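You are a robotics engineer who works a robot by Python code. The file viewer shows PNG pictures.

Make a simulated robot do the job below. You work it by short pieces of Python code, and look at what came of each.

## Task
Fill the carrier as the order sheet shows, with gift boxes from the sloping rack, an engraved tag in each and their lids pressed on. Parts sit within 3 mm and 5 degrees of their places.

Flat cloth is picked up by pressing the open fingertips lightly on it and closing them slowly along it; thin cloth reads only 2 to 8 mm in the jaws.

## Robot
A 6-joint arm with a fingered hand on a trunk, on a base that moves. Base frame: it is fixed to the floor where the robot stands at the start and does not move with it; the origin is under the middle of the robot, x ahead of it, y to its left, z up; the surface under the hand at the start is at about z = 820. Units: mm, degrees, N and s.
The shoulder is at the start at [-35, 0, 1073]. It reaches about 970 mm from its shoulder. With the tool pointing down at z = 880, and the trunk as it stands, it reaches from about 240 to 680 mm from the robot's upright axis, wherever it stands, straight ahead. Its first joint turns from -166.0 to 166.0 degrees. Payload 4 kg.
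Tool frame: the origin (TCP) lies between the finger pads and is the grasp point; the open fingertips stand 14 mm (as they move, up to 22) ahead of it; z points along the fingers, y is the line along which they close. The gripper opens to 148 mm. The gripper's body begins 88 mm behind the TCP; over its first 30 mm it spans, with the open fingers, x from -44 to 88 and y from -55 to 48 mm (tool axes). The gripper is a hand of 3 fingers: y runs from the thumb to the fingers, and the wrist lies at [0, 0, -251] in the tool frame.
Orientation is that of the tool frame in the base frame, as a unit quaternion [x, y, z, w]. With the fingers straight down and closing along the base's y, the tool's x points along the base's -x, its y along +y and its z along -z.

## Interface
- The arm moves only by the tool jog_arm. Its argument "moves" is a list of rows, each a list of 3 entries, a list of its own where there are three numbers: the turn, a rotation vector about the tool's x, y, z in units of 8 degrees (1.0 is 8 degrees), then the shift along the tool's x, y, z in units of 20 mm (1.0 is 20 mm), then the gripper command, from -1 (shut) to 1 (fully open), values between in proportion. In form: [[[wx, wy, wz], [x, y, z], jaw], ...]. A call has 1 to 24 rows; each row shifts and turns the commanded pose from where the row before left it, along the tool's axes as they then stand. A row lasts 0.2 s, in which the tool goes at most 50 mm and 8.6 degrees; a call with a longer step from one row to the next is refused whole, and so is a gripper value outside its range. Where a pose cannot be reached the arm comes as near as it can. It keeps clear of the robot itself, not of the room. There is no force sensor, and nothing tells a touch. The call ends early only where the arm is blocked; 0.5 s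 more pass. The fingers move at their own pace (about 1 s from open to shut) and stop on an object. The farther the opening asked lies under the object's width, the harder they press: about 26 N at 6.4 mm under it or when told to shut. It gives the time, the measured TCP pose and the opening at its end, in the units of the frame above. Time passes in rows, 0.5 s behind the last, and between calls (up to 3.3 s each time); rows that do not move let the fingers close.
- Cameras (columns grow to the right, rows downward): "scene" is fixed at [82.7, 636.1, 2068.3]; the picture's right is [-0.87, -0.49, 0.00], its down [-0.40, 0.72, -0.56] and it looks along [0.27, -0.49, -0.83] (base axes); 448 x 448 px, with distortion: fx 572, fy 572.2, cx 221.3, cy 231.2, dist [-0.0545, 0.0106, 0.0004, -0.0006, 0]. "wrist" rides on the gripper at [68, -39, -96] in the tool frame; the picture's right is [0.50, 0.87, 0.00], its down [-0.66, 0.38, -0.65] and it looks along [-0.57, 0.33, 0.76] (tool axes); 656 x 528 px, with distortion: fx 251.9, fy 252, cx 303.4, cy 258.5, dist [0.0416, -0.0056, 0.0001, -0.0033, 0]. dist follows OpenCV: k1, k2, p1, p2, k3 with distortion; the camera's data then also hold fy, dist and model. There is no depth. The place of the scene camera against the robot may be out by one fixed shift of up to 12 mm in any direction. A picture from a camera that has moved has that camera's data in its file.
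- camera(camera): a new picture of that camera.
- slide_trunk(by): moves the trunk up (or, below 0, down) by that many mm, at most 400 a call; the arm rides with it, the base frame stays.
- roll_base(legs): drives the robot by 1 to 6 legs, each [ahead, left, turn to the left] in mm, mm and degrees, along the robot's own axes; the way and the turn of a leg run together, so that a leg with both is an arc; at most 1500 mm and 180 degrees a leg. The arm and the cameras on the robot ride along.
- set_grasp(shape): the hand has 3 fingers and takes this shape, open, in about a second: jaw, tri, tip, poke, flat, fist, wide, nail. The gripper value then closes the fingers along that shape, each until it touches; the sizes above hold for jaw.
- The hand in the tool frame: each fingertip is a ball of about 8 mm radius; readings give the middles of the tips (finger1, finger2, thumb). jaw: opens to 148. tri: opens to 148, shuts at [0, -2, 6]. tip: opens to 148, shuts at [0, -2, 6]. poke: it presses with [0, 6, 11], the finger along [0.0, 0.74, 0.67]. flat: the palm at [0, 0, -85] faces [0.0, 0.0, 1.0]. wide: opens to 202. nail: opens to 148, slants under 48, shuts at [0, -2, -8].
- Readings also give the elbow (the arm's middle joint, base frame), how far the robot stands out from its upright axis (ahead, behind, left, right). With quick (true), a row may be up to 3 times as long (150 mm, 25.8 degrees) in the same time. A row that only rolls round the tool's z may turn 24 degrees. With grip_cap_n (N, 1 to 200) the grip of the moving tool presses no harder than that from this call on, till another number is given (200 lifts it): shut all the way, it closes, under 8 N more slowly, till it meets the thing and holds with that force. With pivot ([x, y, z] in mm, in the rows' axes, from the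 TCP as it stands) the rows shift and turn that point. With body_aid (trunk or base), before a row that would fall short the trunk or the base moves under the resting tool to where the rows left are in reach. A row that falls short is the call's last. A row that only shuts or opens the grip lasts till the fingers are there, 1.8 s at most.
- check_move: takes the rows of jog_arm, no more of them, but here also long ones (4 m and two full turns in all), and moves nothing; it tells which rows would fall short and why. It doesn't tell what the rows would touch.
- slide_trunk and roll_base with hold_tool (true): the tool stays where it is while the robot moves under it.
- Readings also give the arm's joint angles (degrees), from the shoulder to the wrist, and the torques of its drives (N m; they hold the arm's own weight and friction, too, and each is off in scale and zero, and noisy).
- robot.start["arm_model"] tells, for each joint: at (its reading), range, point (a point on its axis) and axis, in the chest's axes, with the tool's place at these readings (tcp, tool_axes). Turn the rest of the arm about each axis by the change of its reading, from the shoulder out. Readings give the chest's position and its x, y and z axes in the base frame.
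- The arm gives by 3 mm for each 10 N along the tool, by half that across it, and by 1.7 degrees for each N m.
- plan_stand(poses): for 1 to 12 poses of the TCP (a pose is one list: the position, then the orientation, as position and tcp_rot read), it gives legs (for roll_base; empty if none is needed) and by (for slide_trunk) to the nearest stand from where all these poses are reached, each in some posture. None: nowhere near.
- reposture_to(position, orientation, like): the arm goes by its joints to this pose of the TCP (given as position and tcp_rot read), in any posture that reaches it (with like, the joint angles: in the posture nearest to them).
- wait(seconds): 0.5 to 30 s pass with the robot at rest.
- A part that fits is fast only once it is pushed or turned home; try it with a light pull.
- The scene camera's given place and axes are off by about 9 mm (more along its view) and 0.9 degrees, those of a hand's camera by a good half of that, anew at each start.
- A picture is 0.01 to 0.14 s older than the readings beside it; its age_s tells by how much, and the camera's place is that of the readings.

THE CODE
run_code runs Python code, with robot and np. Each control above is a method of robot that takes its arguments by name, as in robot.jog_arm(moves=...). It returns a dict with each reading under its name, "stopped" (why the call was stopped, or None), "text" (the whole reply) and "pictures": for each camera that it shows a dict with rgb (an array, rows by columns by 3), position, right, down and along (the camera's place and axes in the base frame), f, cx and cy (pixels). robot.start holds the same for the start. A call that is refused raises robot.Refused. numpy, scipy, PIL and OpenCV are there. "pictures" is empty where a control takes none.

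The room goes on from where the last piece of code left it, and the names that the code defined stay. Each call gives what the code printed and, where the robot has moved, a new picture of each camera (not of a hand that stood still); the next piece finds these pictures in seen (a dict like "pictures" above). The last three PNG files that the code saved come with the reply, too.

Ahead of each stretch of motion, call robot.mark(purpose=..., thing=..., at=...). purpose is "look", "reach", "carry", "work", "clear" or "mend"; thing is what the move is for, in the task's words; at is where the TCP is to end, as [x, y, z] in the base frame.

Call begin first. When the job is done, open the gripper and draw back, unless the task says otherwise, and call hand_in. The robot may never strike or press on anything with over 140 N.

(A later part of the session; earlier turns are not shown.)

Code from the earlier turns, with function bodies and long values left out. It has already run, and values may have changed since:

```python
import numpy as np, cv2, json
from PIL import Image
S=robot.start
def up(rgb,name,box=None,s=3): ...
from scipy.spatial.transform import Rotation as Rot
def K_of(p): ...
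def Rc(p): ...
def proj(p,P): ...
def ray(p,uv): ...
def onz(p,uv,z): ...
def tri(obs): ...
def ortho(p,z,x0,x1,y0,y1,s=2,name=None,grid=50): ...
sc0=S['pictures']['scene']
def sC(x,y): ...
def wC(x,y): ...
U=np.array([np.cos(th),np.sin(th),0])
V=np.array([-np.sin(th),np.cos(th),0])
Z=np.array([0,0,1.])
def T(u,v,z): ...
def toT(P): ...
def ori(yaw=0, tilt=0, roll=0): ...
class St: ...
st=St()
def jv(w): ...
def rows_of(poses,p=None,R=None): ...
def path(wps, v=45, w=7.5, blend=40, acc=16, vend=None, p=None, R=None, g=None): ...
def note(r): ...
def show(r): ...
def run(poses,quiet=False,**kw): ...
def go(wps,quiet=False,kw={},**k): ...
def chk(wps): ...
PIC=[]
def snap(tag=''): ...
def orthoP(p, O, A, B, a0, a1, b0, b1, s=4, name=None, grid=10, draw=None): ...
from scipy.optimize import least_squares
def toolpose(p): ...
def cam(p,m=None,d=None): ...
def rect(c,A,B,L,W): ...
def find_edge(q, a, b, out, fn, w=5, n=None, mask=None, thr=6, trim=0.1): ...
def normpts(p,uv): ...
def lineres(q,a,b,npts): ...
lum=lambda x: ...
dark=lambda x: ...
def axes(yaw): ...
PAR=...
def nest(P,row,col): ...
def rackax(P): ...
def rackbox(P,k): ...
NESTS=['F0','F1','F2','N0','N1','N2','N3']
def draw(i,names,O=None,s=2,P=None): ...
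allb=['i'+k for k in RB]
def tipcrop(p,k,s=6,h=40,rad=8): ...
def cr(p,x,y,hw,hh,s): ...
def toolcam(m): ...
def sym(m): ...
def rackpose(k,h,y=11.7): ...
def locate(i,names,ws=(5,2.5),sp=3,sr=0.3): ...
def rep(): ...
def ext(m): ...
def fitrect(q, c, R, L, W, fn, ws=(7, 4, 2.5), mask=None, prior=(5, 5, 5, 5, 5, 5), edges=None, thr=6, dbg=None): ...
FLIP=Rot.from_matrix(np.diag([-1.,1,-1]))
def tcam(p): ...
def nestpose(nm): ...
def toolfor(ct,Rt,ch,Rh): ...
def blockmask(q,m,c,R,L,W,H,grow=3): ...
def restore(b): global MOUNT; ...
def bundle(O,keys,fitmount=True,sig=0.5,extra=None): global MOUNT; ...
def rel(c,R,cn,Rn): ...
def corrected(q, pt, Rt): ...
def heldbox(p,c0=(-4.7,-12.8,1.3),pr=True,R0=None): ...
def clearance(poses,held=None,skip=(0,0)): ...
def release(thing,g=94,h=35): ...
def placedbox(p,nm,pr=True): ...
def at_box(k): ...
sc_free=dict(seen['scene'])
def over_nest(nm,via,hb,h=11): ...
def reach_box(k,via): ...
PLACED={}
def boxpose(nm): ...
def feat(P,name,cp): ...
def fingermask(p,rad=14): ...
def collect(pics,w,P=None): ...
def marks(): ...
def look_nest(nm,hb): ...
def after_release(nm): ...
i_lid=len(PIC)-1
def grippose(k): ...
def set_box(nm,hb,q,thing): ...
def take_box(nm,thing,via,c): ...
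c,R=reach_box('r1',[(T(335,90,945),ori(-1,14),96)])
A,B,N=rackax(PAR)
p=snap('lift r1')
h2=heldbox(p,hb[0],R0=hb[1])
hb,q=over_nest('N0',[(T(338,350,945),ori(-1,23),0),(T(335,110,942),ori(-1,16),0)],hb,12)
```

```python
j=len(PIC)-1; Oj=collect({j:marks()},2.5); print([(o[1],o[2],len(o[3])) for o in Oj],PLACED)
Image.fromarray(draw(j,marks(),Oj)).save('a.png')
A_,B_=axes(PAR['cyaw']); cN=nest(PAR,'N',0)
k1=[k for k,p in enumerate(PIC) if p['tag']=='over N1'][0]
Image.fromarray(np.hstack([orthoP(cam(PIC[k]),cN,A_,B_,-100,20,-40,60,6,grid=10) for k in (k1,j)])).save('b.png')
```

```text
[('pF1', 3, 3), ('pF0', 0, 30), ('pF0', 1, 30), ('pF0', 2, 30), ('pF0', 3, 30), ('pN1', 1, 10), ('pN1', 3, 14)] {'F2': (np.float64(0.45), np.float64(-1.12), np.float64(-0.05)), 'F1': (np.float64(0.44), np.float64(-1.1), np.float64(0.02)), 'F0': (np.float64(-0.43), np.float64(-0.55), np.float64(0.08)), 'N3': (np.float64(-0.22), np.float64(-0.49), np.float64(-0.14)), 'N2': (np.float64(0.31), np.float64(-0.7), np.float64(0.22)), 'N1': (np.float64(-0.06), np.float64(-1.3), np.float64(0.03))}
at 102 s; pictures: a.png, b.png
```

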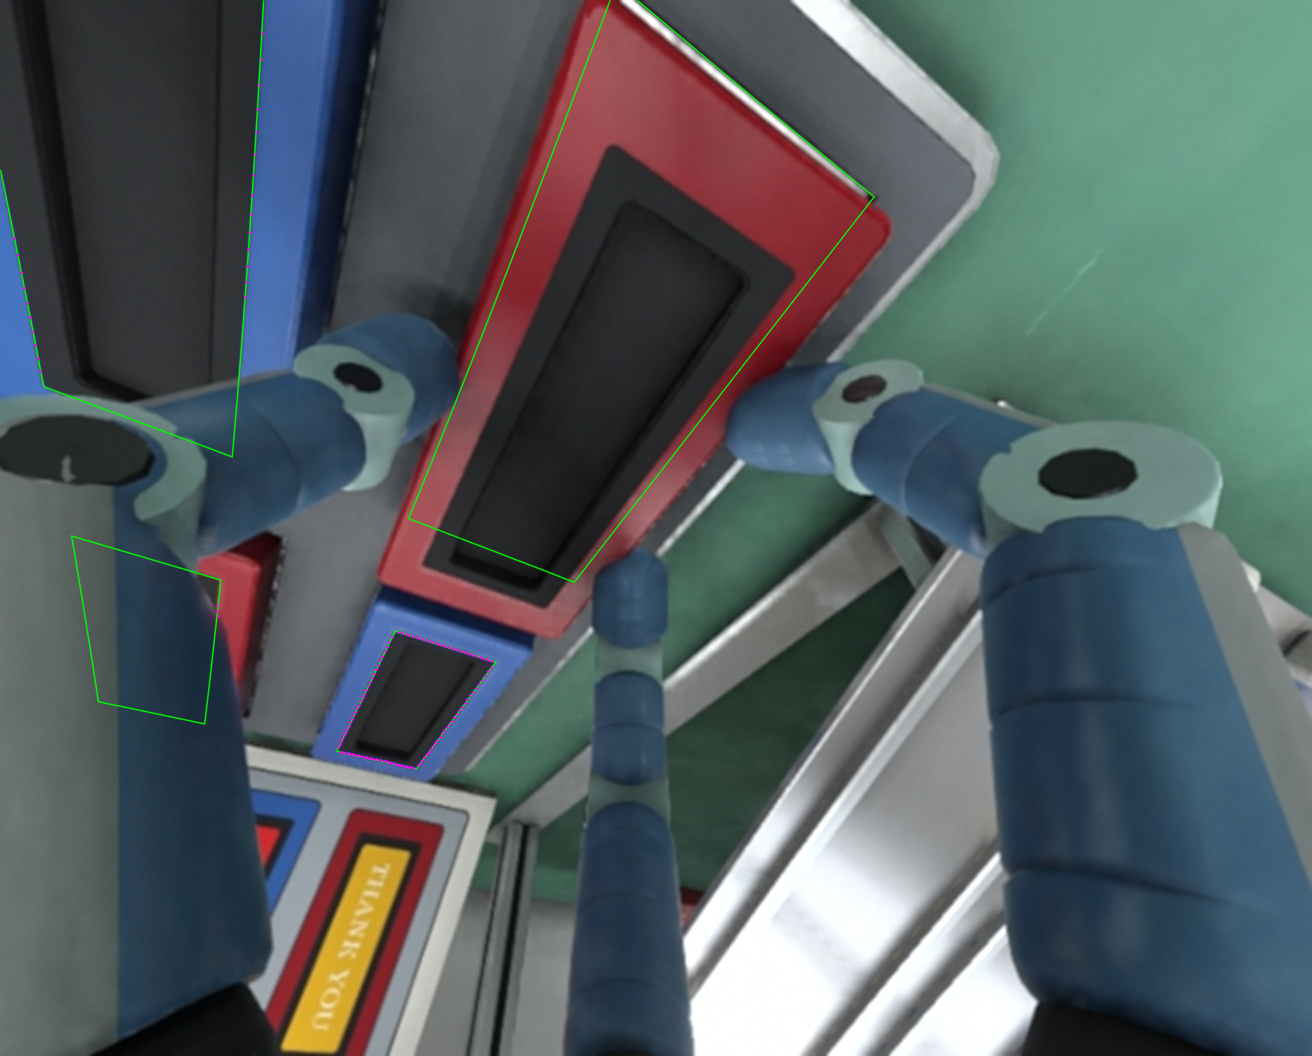

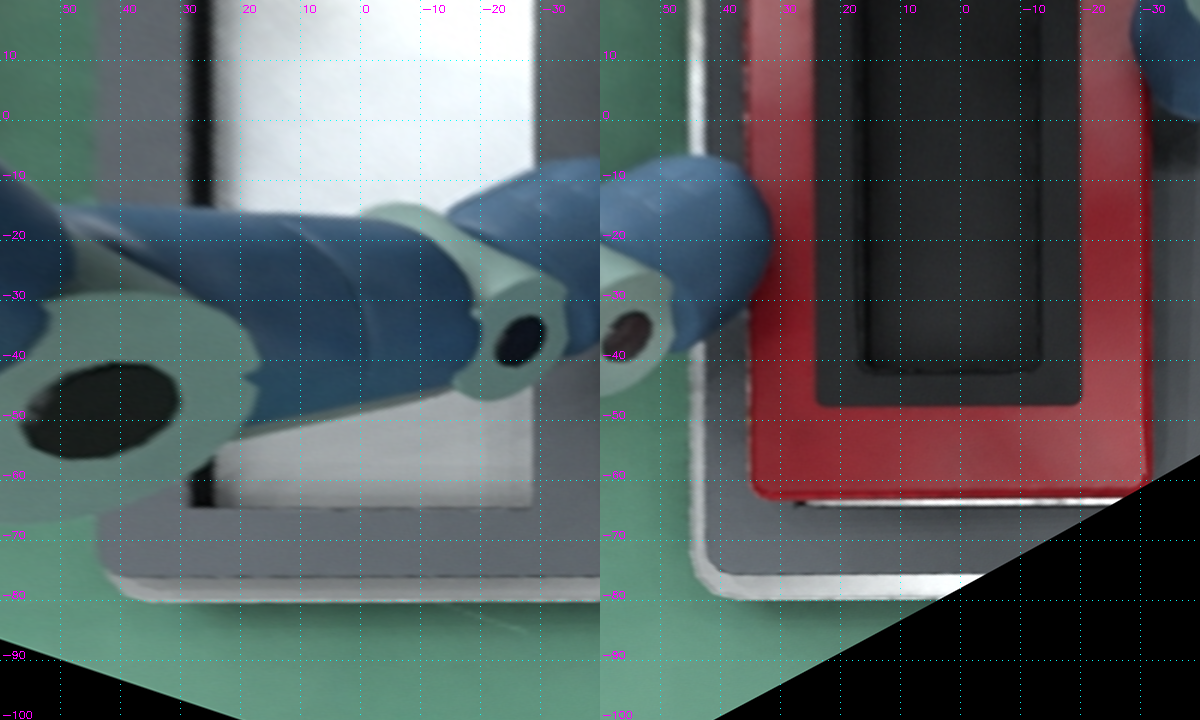

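```python
PIC[j]['d'][:3]+=V*0.9; q=cam(PIC[j]); nm='N0'
cn,Rn=nestpose(nm); pp,RR=corrected(q,*toolfor(cn+V*0.3,Rn,*hb))
go([(pp+Z*6,RR,0),(pp+Z*0.1,RR,0,4)],True,v=6,blend=1.5,vend=2.5)
hb,q=look_nest(nm,hb)
```

```text
box in tool [ -0.51 -12.85   2.68] [-1.34  0.5  -1.11] [(0, 8, 0.1), (1, 24, 0.04), (2, 8, 0.02), (3, 24, 0.05)]
box vs nest (array([-1.77, -0.56,  0.87]), array([-0.09,  0.31, -0.09])) true-cmd [-1.25 -1.42  0.02] [-0.06  0.26  0.31]
at 103 s; pictures: scene, wrist
```

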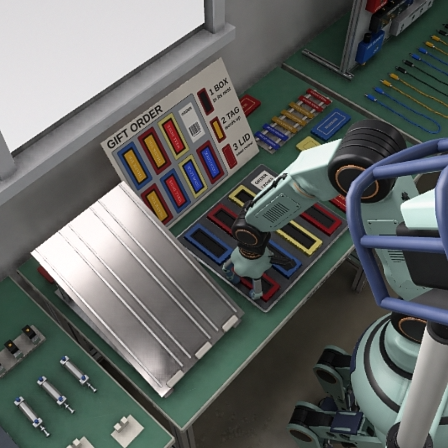

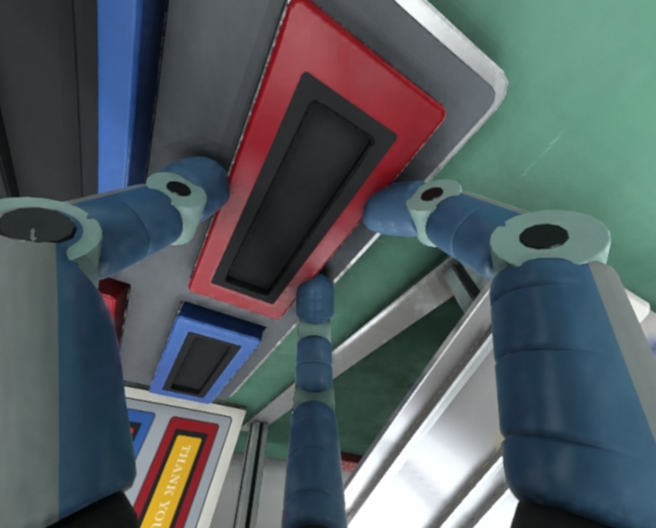

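```python
release('red gift box',90,45); after_release('N0')
# scene camera: fit its pose to the nests seen at the start
SC=np.zeros(6)
def scam(p,x=None):
    x=SC if x is None else x; C=(Rot.from_rotvec(x[3:],degrees=True)*Rot.from_matrix(Rc(sc0).T)).as_matrix(); q=dict(p)
    q.update(position=sc0['position']+x[:3],right=C[:,0],down=C[:,1],along=C[:,2]); return q
def fitscene(names,p,ws,x0):
    x=x0.copy()
    for w in ws:
        q=scam(p,x); ob=[]
        for nm in names:
            E,fn=feat(PAR,nm,q['position'])
            for j,(a,b,o) in enumerate(E):
                uv=find_edge(q,a,b,o,fn,w,n=12)
                if len(uv)>=3: ob.append((a,b,normpts(q,uv)))
        f=lambda x: np.concatenate([np.sign(e)*np.sqrt(np.log1p((e/0.5)**2))*0.5 for e in [lineres(scam(p,x),a,b,n) for a,b,n in ob]]+[x/np.array([15,15,15,1,1,1])])
        x=least_squares(f,x).x; print(w,x.round(2),np.median(abs(f(x))).round(2))
    return x
X=np.array([nest(PAR,'F',0)+U*64.5+V*28.5,nest(PAR,'F',0)-U*64.5-V*28.5,rackbox(PAR,'r3')+A*63+B*27,rackbox(PAR,'y1')-A*63-B*27]); Y=np.array([sC(765,300),sC(985,368),sC(165,380),sC(996,628)])
x=least_squares(lambda x:np.r_[(proj(scam(sc0,x),X)-Y).ravel(),x/np.array([10,10,10,1,1,1])],np.zeros(6)).x; print(x)
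SC=fitscene(NESTS+['label']+allb,sc0,(3,2,1.5),x)
orthoP(scam(sc_free),Z*836,U,V,180,800,-640,-200,2,'a.png',grid=20)
```

```text
N0 box vs nest (array([-1.05, -1.48,  0.15]), array([0.16, 0.22, 0.01])) [(0, 8, 0.01), (1, 24, 0.04), (2, 8, 0.02), (3, 24, 0.03)]
[-2.69355599  1.89719329 10.37356369 -0.11651779  0.02482846 -0.32057689]
3 [-8.53 -5.32 10.23  0.21 -0.18 -0.2 ] 0.1
2 [-8.72 -5.29 10.16  0.21 -0.19 -0.19] 0.1
1.5 [-8.71 -5.29 10.16  0.21 -0.19 -0.19] 0.1
at 105 s; pictures: scene, wrist, a.png
```

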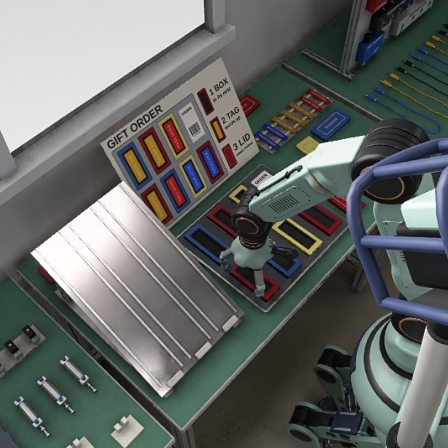

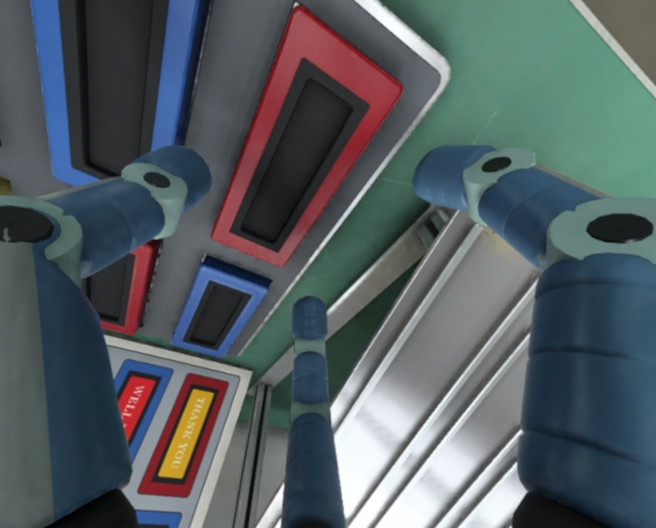

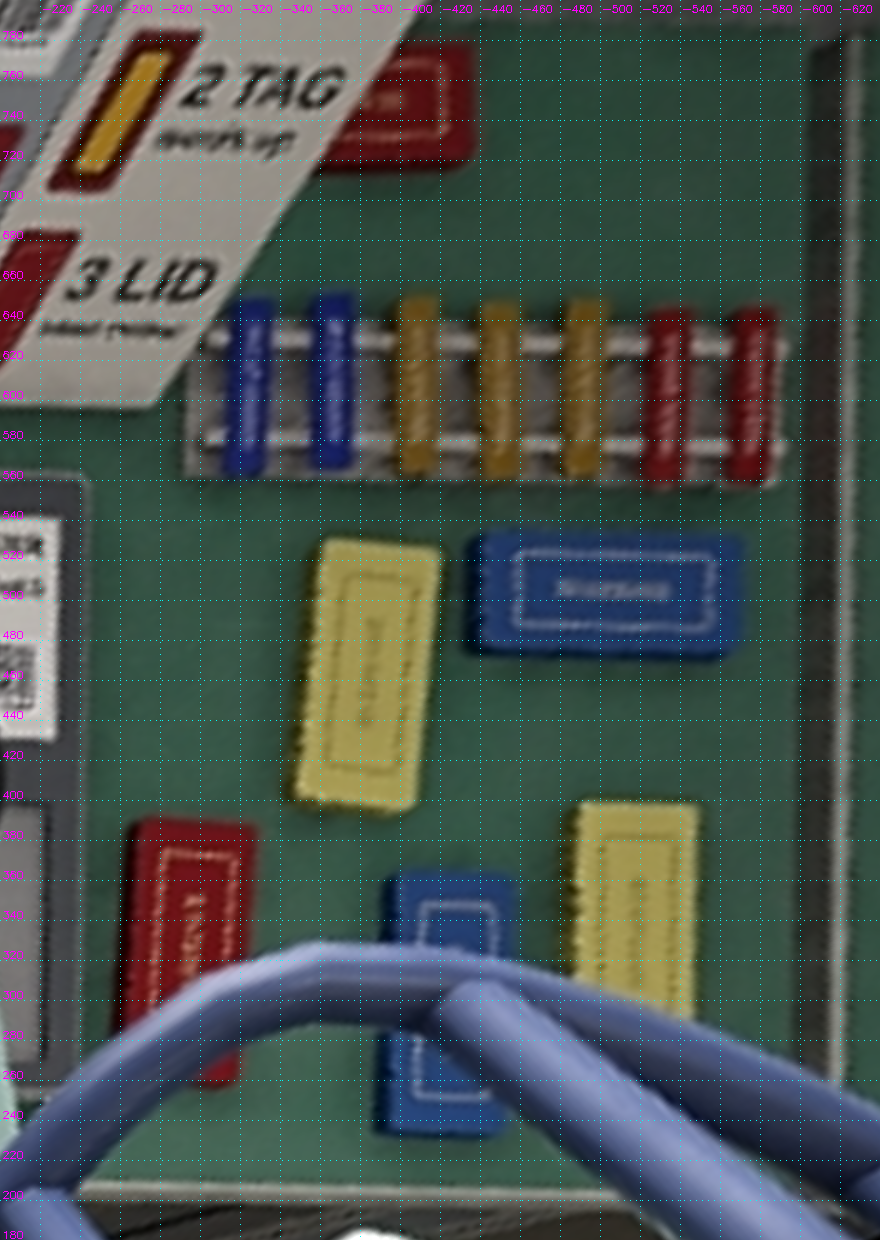

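```python
# true table axes
Ut,Vt=axes(-1.15)
def TT(u,v,z): return Ut*u+Vt*v+Z*z
def toTT(P): P=np.array(P); return np.stack([P@Ut,P@Vt,P@Z],-1)
for k,p in enumerate(PIC): print(k,p['tag'],toTT(cam(p)['position']).round(),end=' | ')
ims=[]
for q in [scam(sc_free)]+[cam(PIC[k]) for k in (0,1,2,16,i_lid)]:
    ims.append(orthoP(q,Ut*790,Z,Vt,780,1330,80,330,1.0,grid=50))
Image.fromarray(np.hstack(ims)).save('a.png')
up(sc_free['rgb'],'b.png',(0,0,300,330),3.6)
```

```text
0 start [ 237. -244. 1166.] | 1 over carrier [ 299.  -31. 1123.] | 2 hover y2 [ 347.  185. 1081.] | 3 near y2 [ 369.  178. 1029.] | 4 desc [ 377.  180. 1009.] | 5 desc [ 379.  180. 1008.] | 6 desc [ 380.  180. 1006.] | 7 desc [ 381.  180. 1004.] | 8 desc [ 381.  180. 1003.] | 9 desc [ 381.  180. 1002.] | 10 grip y2 [ 379.  180. 1005.] | 11 lift y2 [ 368.  178. 1033.] | 12 over F2 [ 429. -120.  944.] | 13 in F2 [ 434. -122.  936.] | 14 in F2 [ 432. -122.  937.] | 15 after F2 [ 431. -122.  970.] | 16 at r3 [ 498.  364. 1059.] | 17 grip r3 [ 498.  364. 1059.] | 18 lift r3 [ 488.  364. 1088.] | 19 at r3 [ 499.  366. 1059.] | 20 grip r3 [ 500.  365. 1059.] | 21 lift r3 [ 489.  366. 1088.] | 22 over F1 [434. -37. 946.] | 23 over F1 [434. -37. 937.] | 24 after F1 [434. -37. 973.] | 25 at b2 [ 383.  275. 1007.] | 26 grip [ 382.  275. 1007.] | 27 grip [ 383.  275. 1009.] | 28 lift b2 [ 368.  275. 1043.] | 29 over F0 [435.  47. 948.] | 30 over F0 [434.  45. 947.] | 31 over F0 [433.  47. 936.] | 32 after F0 [431.  48. 971.] | 33 at r2 [ 382.  364. 1008.] | 34 grip [ 383.  365. 1007.] | 35 over N3 [ 282. -211.  948.] | 36 over N3 [ 281. -209.  936.] | 37 after N3 [ 281. -209.  969.] | 38 at y1 [267. 184. 958.] | 39 grip [267. 183. 956.] | 40 over N2 [ 282. -127.  948.] | 41 over N2 [ 283. -126.  937.] | 42 after N2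 [ 282. -127.  971.] | 43 at b1 [266. 273. 956.] | 44 grip [267. 273. 956.] | 45 over N1 [282. -41. 948.] | 46 over N1 [280. -40. 936.] | 47 after N1 [280. -40. 971.] | 48 at r1 [266. 362. 957.] | 49 grip [267. 364. 956.] | 50 grip [267. 363. 956.] | 51 lift r1 [255. 363. 985.] | 52 over N0 [281.  48. 948.] | 53 over N0 [278.  50. 938.] | 54 after N0 [278.  51. 981.] |
at 105 s; pictures: a.png, b.png
```

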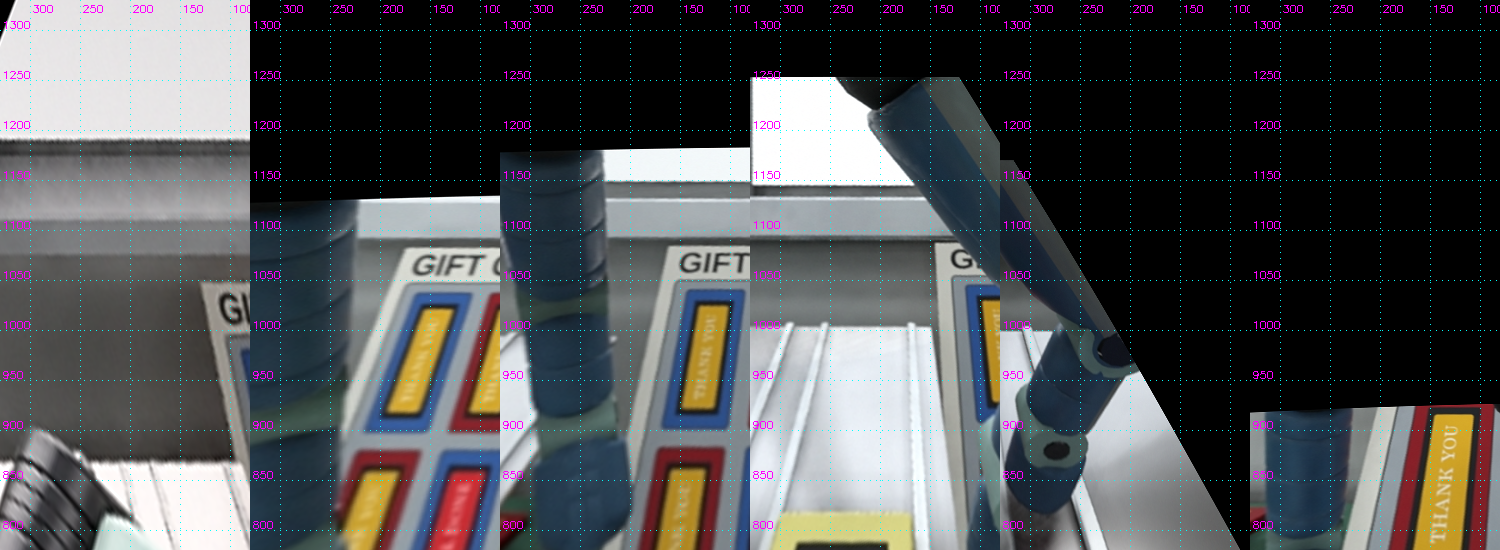

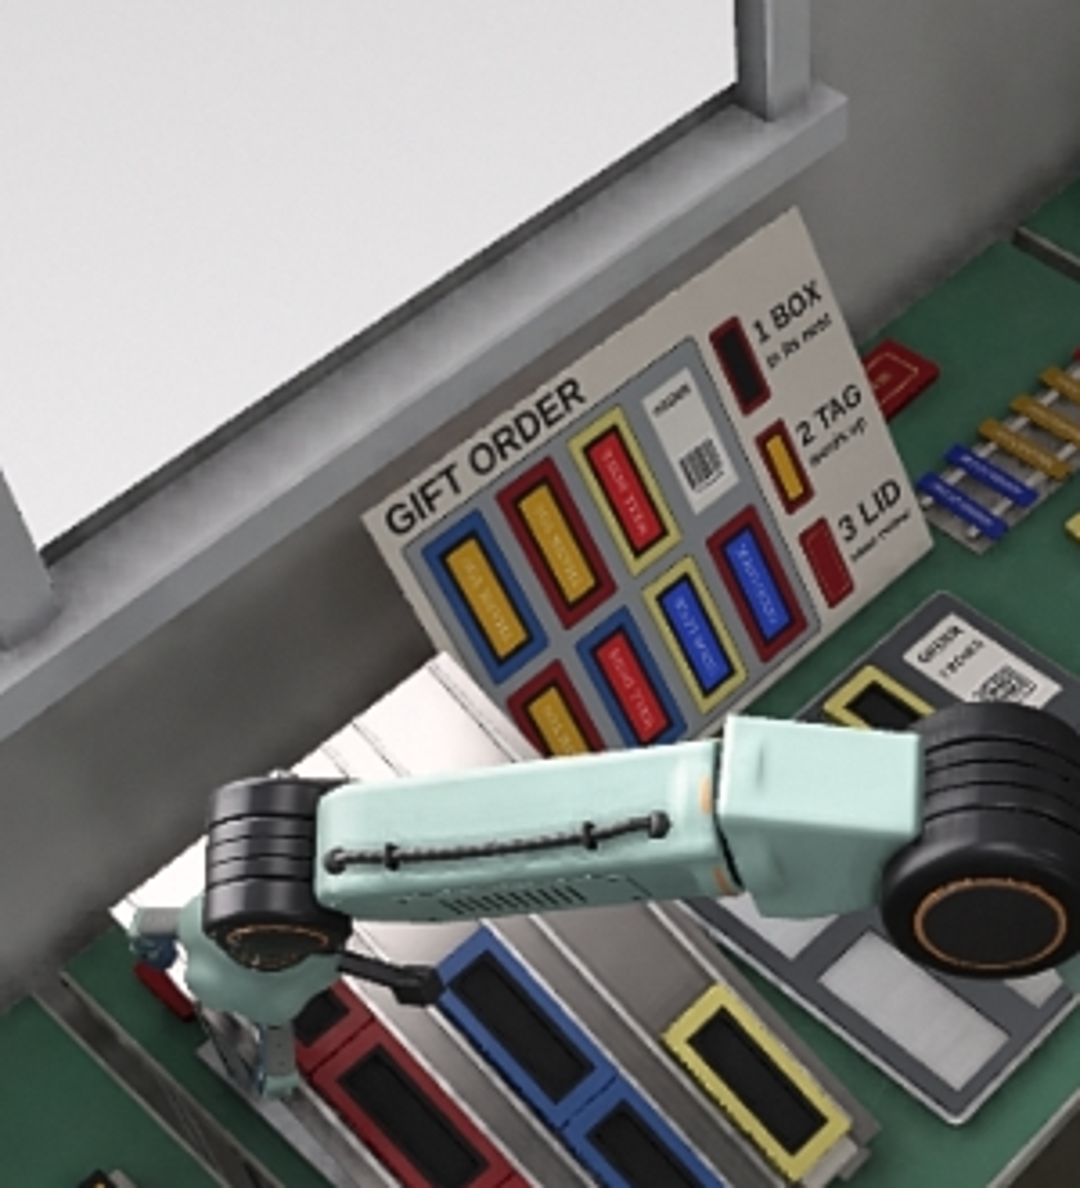

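```python
qs=scam(sc_free); s36=lambda x,y:(x/3.6-0.5,y/3.6-0.5)
print('sill end',toTT(onz(qs,[s36(847,97),s36(818,82),s36(768,122),s36(740,103),s36(808,105),s36(50,612)],1131)).round())
print('table back',toTT(onz(qs,[s36(62,972),s36(35,993),s36(1005,240),s36(1015,233),s36(880,327)],822)).round())
print('rack top end',toTT([rackbox(PAR,'y2')+A*221-N*15-B*46,rackbox(PAR,'y2')+A*221-N*15+B*226]).round())
orthoP(cam(PIC[i_lid]),Z*836,Ut,Vt,600,840,200,480,3,'a.png',grid=20)
ims=[orthoP(cam(PIC[k]),Z*822,Ut,Vt,200,860,380,900,1.4,grid=50) for k in (48,33)]
Image.fromarray(np.hstack(ims)).save('b.png')
orthoP(scam(sc0),Z*822,Ut,Vt,150,860,280,760,1.6,'c.png',grid=50)
```

```text
sill end [[ 774. -346. 1131.]
 [ 802. -345. 1131.]
 [ 798. -285. 1131.]
 [ 828. -287. 1131.]
 [ 789. -319. 1131.]
 [ 802.  348. 1131.]]
table back [[ 806.  449.  822.]
 [ 807.  472.  822.]
 [ 804. -603.  822.]
 [ 803. -617.  822.]
 [ 812. -438.  822.]]
rack top end [[ 679.  159. 1024.]
 [ 680.  431. 1024.]]
at 105 s; pictures: a.png, b.png, c.png
```

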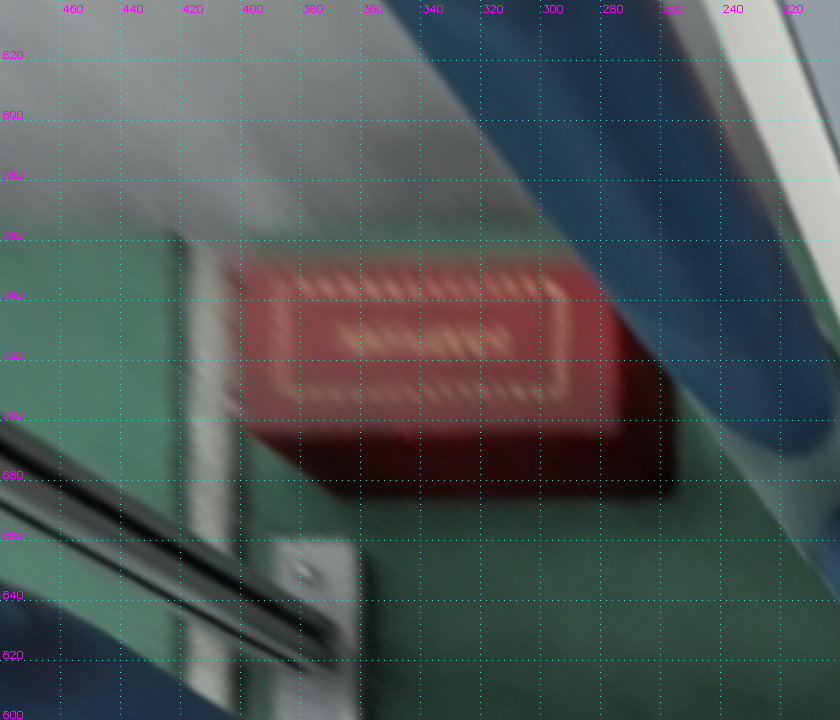

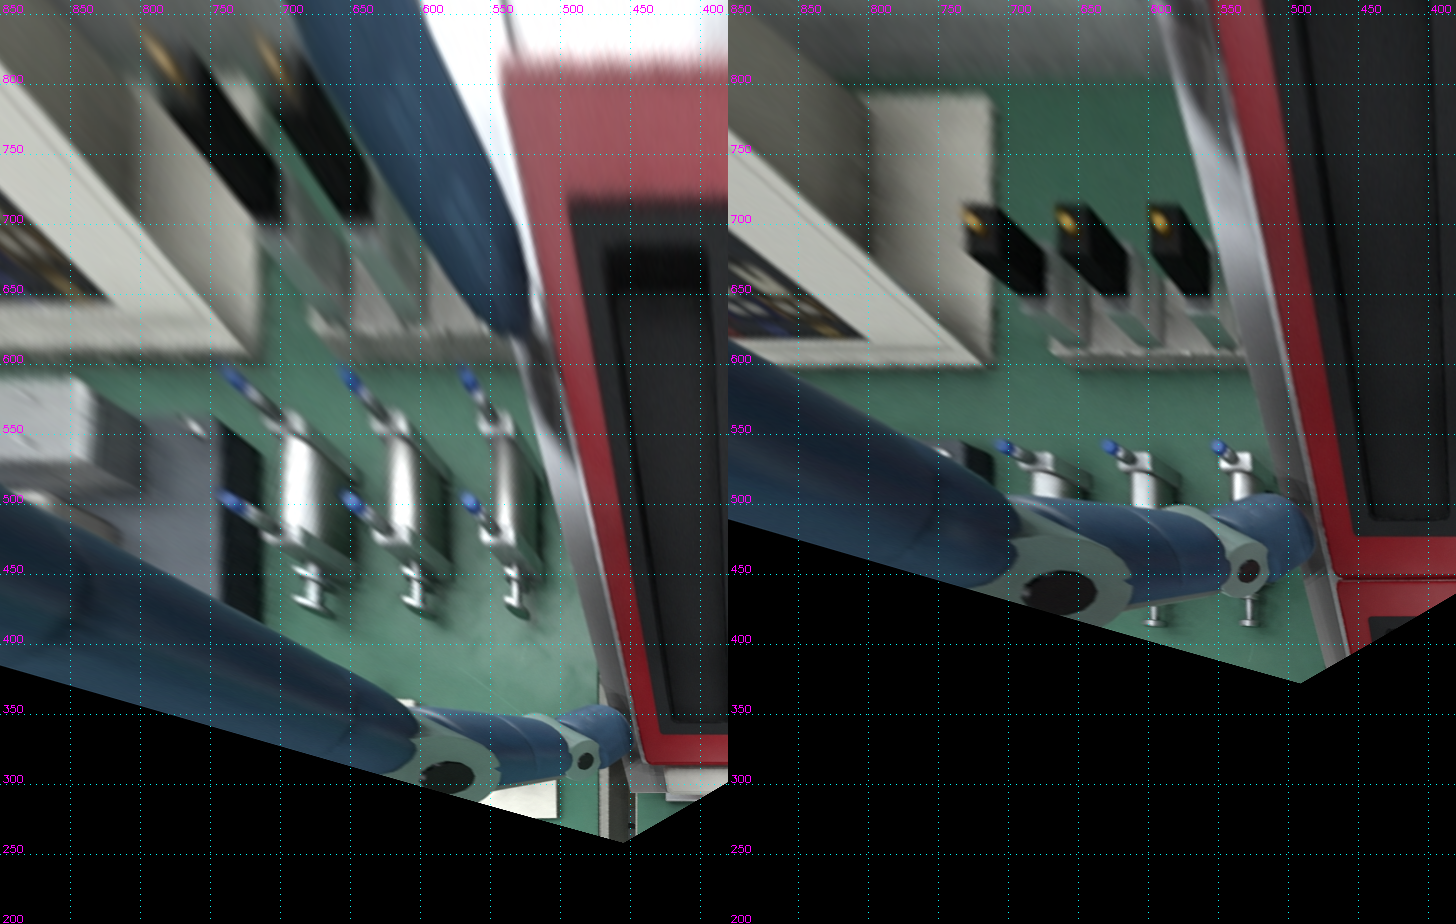

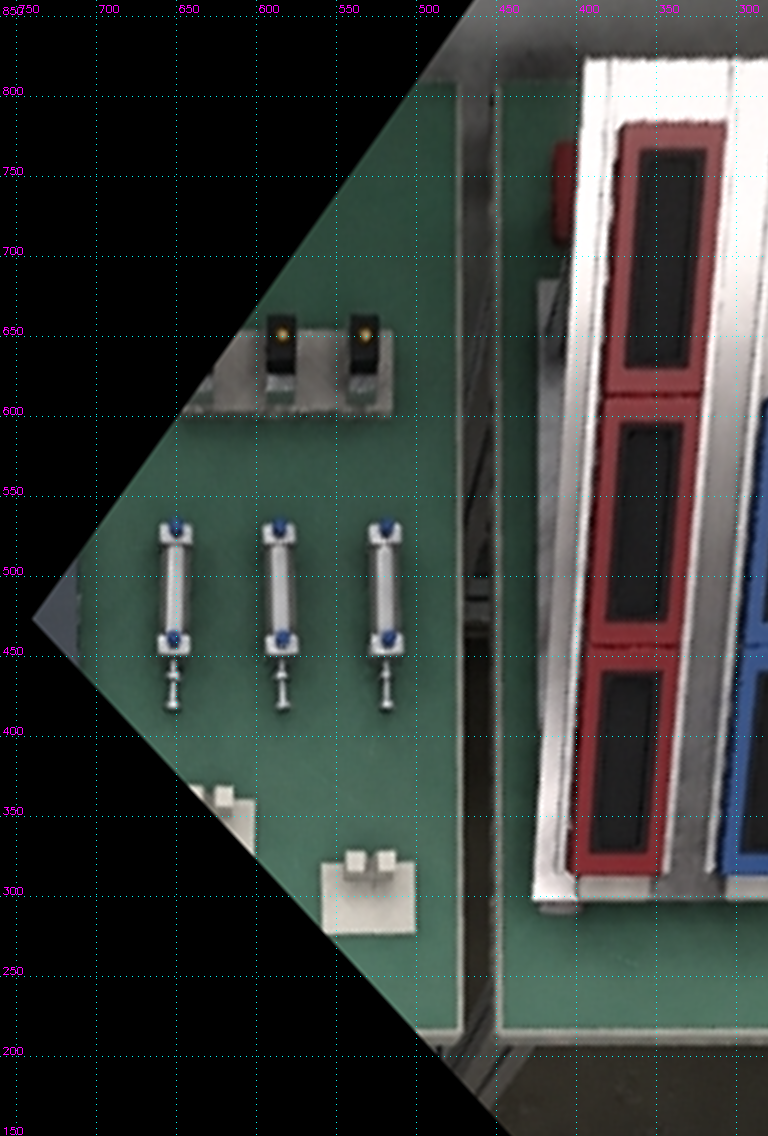

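```python
up(sc0['rgb'],'a.png',(150,200,448,448),4)
g=lambda im,k=0.6:(255*(im/255.)**k).astype(np.uint8)
up(g(PIC[0]['rgb']),'b.png',(300,0,656,200),4)
ims=[g(orthoP(q,Z*100,np.array([1.,0,0]),np.array([0,1.,0]),-100,600,-700,500,1.1,grid=50)) for q in (scam(sc0),cam(PIC[0]))]
Image.fromarray(np.vstack(ims)).save('c.png')
def pose7(p,R): return [np.round(p,1).tolist(),R.as_quat().tolist()]
try:
    r=robot.plan_stand(poses=[pose7(TT(605,-550,845),ori(-1)),pose7(TT(490,80,850),ori(-1)),pose7(TT(335,-180,850),ori(-1))])
except Exception as e:
    print(e); r=robot.plan_stand(poses=[sum(pose7(*x),[]) for x in [(TT(605,-550,845),ori(-1)),(TT(490,80,850),ori(-1)),(TT(335,-180,850),ori(-1))]])
print(r['text'])
```

```text
a pose must be a list of 7 entries
legs: [[75.0, -300.0, 0.0], [0.0, 0.0, 15.0]]
by: -100.0
at 105 s; pictures: scene, wrist, a.png, b.png, c.png
```

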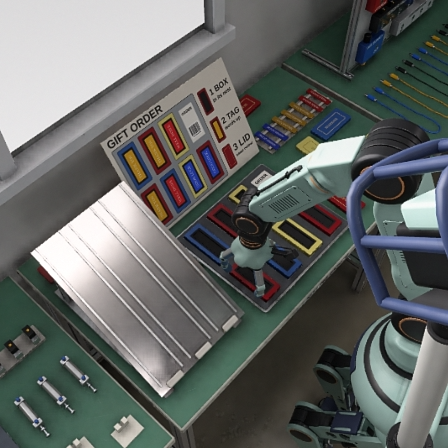

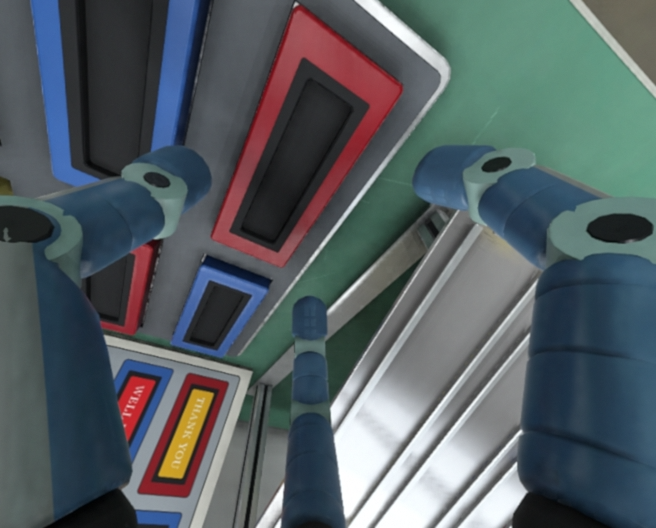

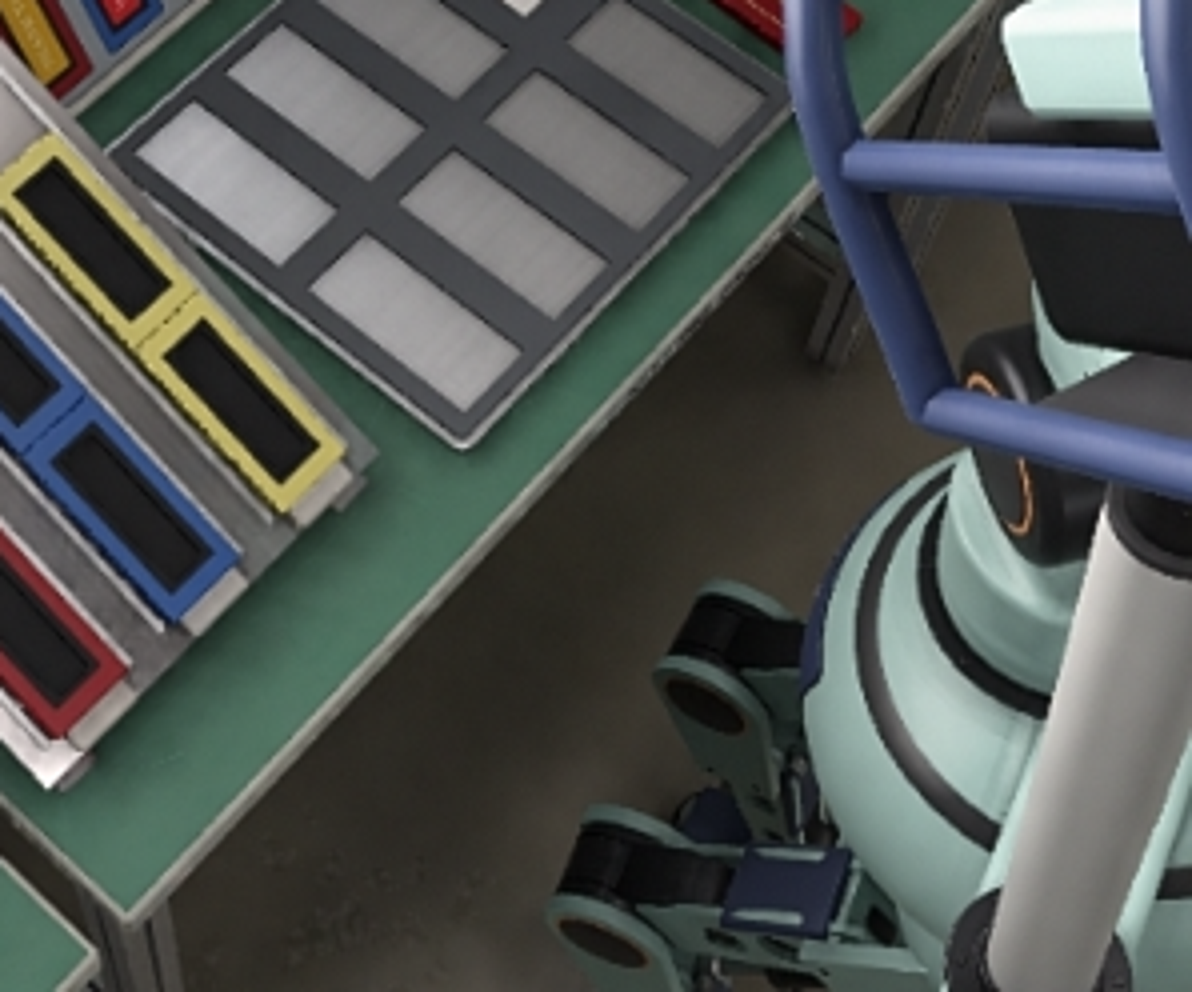

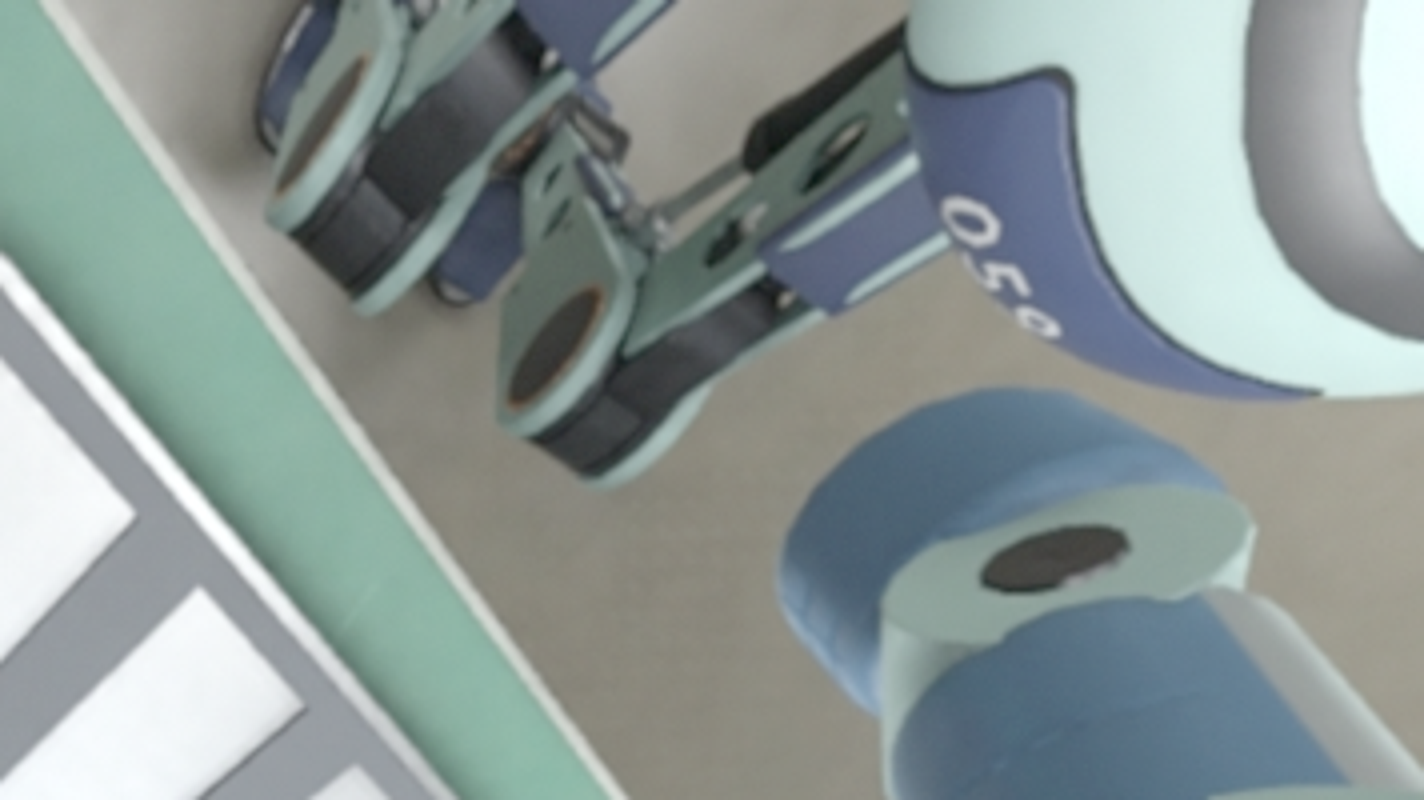

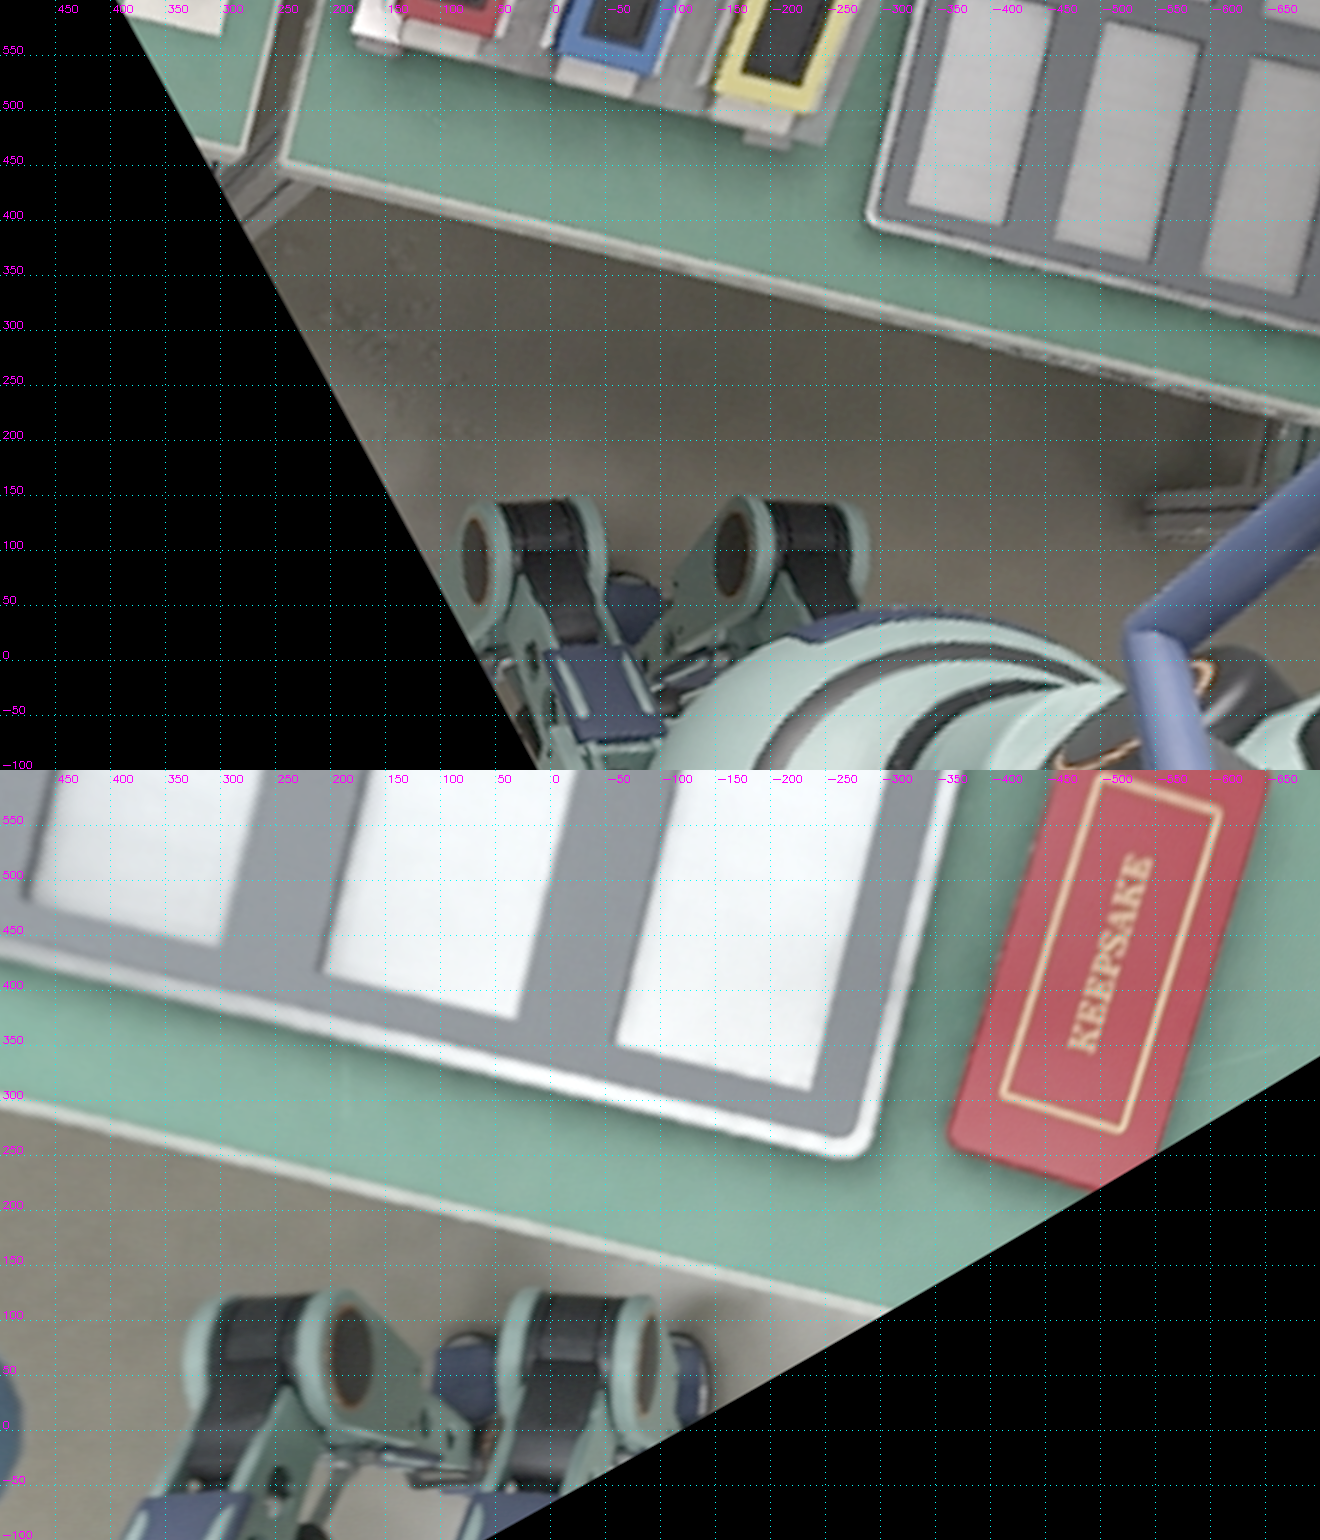

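```python
AM=S['arm_model']; q0=np.array(AM['at']); JP=np.array(AM['point']); JA=np.array(AM['axis']); RNG=np.array(AM['range']); ACT=[0,1,3,4,5,6]
def chest(r=None):
    r=r or st.last; return np.array(r['chest position']),np.array(r['chest axes']).T
def fk(qj,ch,full=False):
    R=np.eye(3); t=np.zeros(3); out=[]
    for k in range(7):
        out.append((ch[0]+ch[1]@(R@JP[k]+t),ch[1]@R@JA[k]))
        if k==2: continue
        Rk=Rot.from_rotvec(JA[k]/np.linalg.norm(JA[k])*(qj[k]-q0[k]),degrees=True).as_matrix(); t=t+R@(JP[k]-Rk@JP[k]); R=R@Rk
    P=ch[0]+ch[1]@(R@np.array(AM['tcp'])+t); Q=Rot.from_matrix(ch[1]@R@np.array(AM['tool_axes']).T)
    return (P,Q,out) if full else (P,Q)
def ik(P,Q,ch,qi):
    def f(x):
        qj=np.zeros(7); qj[ACT]=x; p_,R_=fk(qj,ch); return np.r_[p_-P,(R_*Q.inv()).as_rotvec(degrees=True)*4]
    s=least_squares(f,np.array(qi,float)[ACT]); qj=np.zeros(7); qj[ACT]=s.x; return qj,np.linalg.norm(s.fun)
p_,R_=fk(st.last['joint angles'],chest()); print('fk check',(p_-st.mp).round(1),(R_*st.mR.inv()).as_rotvec(degrees=True).round(2))
def tori(yaw=0,tilt=0,roll=0): return ori(yaw-1.15,tilt,roll)
def lean(deg): return Rot.from_rotvec(Vt*-deg,degrees=True)   # wrist toward the robot
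tg={'tag0':(TT(611,-305,845),tori()),'tag6':(TT(617,-555,845),tori()),'F0':(TT(490,80,850),tori()),'N0':(TT(338,80,850),tori()),'N3':(TT(338,-178,850),tori()),
'R1':(TT(331,-273,836),tori(-4)),'B1':(TT(306,-410,836),tori()),'Y2':(TT(345,-500,836),tori()),'B2':(TT(527,-495,836),tori(-90)),'R2':(TT(722,-357,836),tori(-90))}
for su,sv in((55,-280),(65,-250)):
    b=TT(su,sv,0); ch=(chest()[0]+b-np.array([-1.5,-0.1,0]),chest()[1]); print(su,sv,b.round())
    for k,(P,Q) in tg.items(): qj,e=ik(P,Q,ch,[10,25,0,100,0,45,-90 if k not in('B2','R2') else 0]); print('  ',k,qj.round(),round(e,1))
```

```text
fk check [-0.4 -0.3 -1. ] [-0.09  0.07  0.02]
55 -280 [ -13. -285.    0.]
   tag0 [ 16.  39.   0.  83.   3.  49. -94.] 0.0
   tag6 [  38.   50.    0.   64.    7.   59. -118.] 0.0
   F0 [-25.  40.   0.  81.  -5.  50. -48.] 0.0
   N0 [-37.  28.   0. 108. -10.  37. -33.] 0.0
   N3 [ -6.  12.   0. 137.  -3.  22. -68.] 0.0
   R1 [ 11.  12.   0. 142.   6.  17. -89.] 0.0
   B1 [  37.   14.    0.  142.   20.   18. -132.] 0.0
   Y2 [  48.   21.    0.  128.   17.   25. -139.] 0.0
   B2 [ 36.  36.   0.  94.   9.  42. -29.] 0.0
   R2 [20. 61.  0. 40.  3. 71. -7.] 0.0
65 -250 [   4. -258.    0.]
   tag0 [ 19.  38.   0.  85.   4.  48. -98.] 0.0
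   tag6 [  41.   51.    0.   62.    7.   60. -121.] 0.0
   F0 [-23.  36.   0.  88.  -5.  47. -50.] 0.0
   N0 [-35.  25.   0. 114. -10.  34. -33.] 0.0
   N3 [ -1.  10.   0. 140.  -1.  20. -75.] 0.0
   R1 [ 17.  11.   0. 143.  10.  16. -99.] 0.0
   B1 [  43.   15.    0.  141.   22.   18. -140.] 0.0
   Y2 [  52.   23.    0.  126.   17.   26. -144.] 0.0
   B2 [ 40.  36.   0.  94.   9.  43. -32.] 0.0
   R2 [ 22.  59.   0.  44.   4.  69. -10.] 0.0
at 105 s; pictures: none, as the robot has not moved
```

```python
robot.mark(purpose='reach',thing='engraved tags on their holder',at=TT(611,-305,850).round().tolist())
def roll(legs,**kw):
    b0=np.array(st.last['robot x, y, heading']); r=robot.roll_base(legs=legs,**kw); note(r); b1=np.array(r['robot x, y, heading'])
    if not kw.get('hold_tool'):
        Rz=Rot.from_euler('z',b1[2]-b0[2],degrees=True); st.p=Rz.apply(st.p-[b0[0],b0[1],0])+[b1[0],b1[1],0]; st.R=Rz*st.R
    print(r['stopped'],b1,r['chest position'],r['stands out']); show(r); return r
r=roll([[-11,-285,0]])
r=robot.set_grasp(shape='nail'); note(r); st.g=148; show(r)
p=snap('stand2'); up(p['rgb'],'a.png',None,2)
```

```text
None [ -12.4 -285.1    0.3] [-76.5, -281.9, 1078.8] [427.0, 302.0, 357.0, 260.0]
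t 107.8 stop None uvz [ 388.7 -200.5  893.7] err [-0.1  1.5 -1.1] [ 0.01  0.15 -0.1 ] w 90.8 tips [[46.9, 27.3, 6.4], [-46.4, 26.0, 5.9], [-0.8, -53.7, 5.5]] q [-1.2, 10.0, 0.0, 127.1, -3.1, 33.4, -71.3] tq [-0.2, -12.27, 0.14, -4.74, -0.08, -0.02, 0.06]
t 108.7 stop None uvz [ 388.9 -201.   893.7] err [ 0.   1.  -1.1] [ 0.01  0.15 -0.1 ] w 147.0 tips [[69.8, 40.4, 6.3], [-70.7, 41.2, 6.2], [0.0, -83.2, 5.6]] q [-1.2, 10.0, 0.0, 127.1, -3.1, 33.4, -71.3] tq [-0.06, -12.2, 0.14, -4.74, 0.02, 0.0, 0.05]
at 109 s; pictures: scene, wrist, a.png
```

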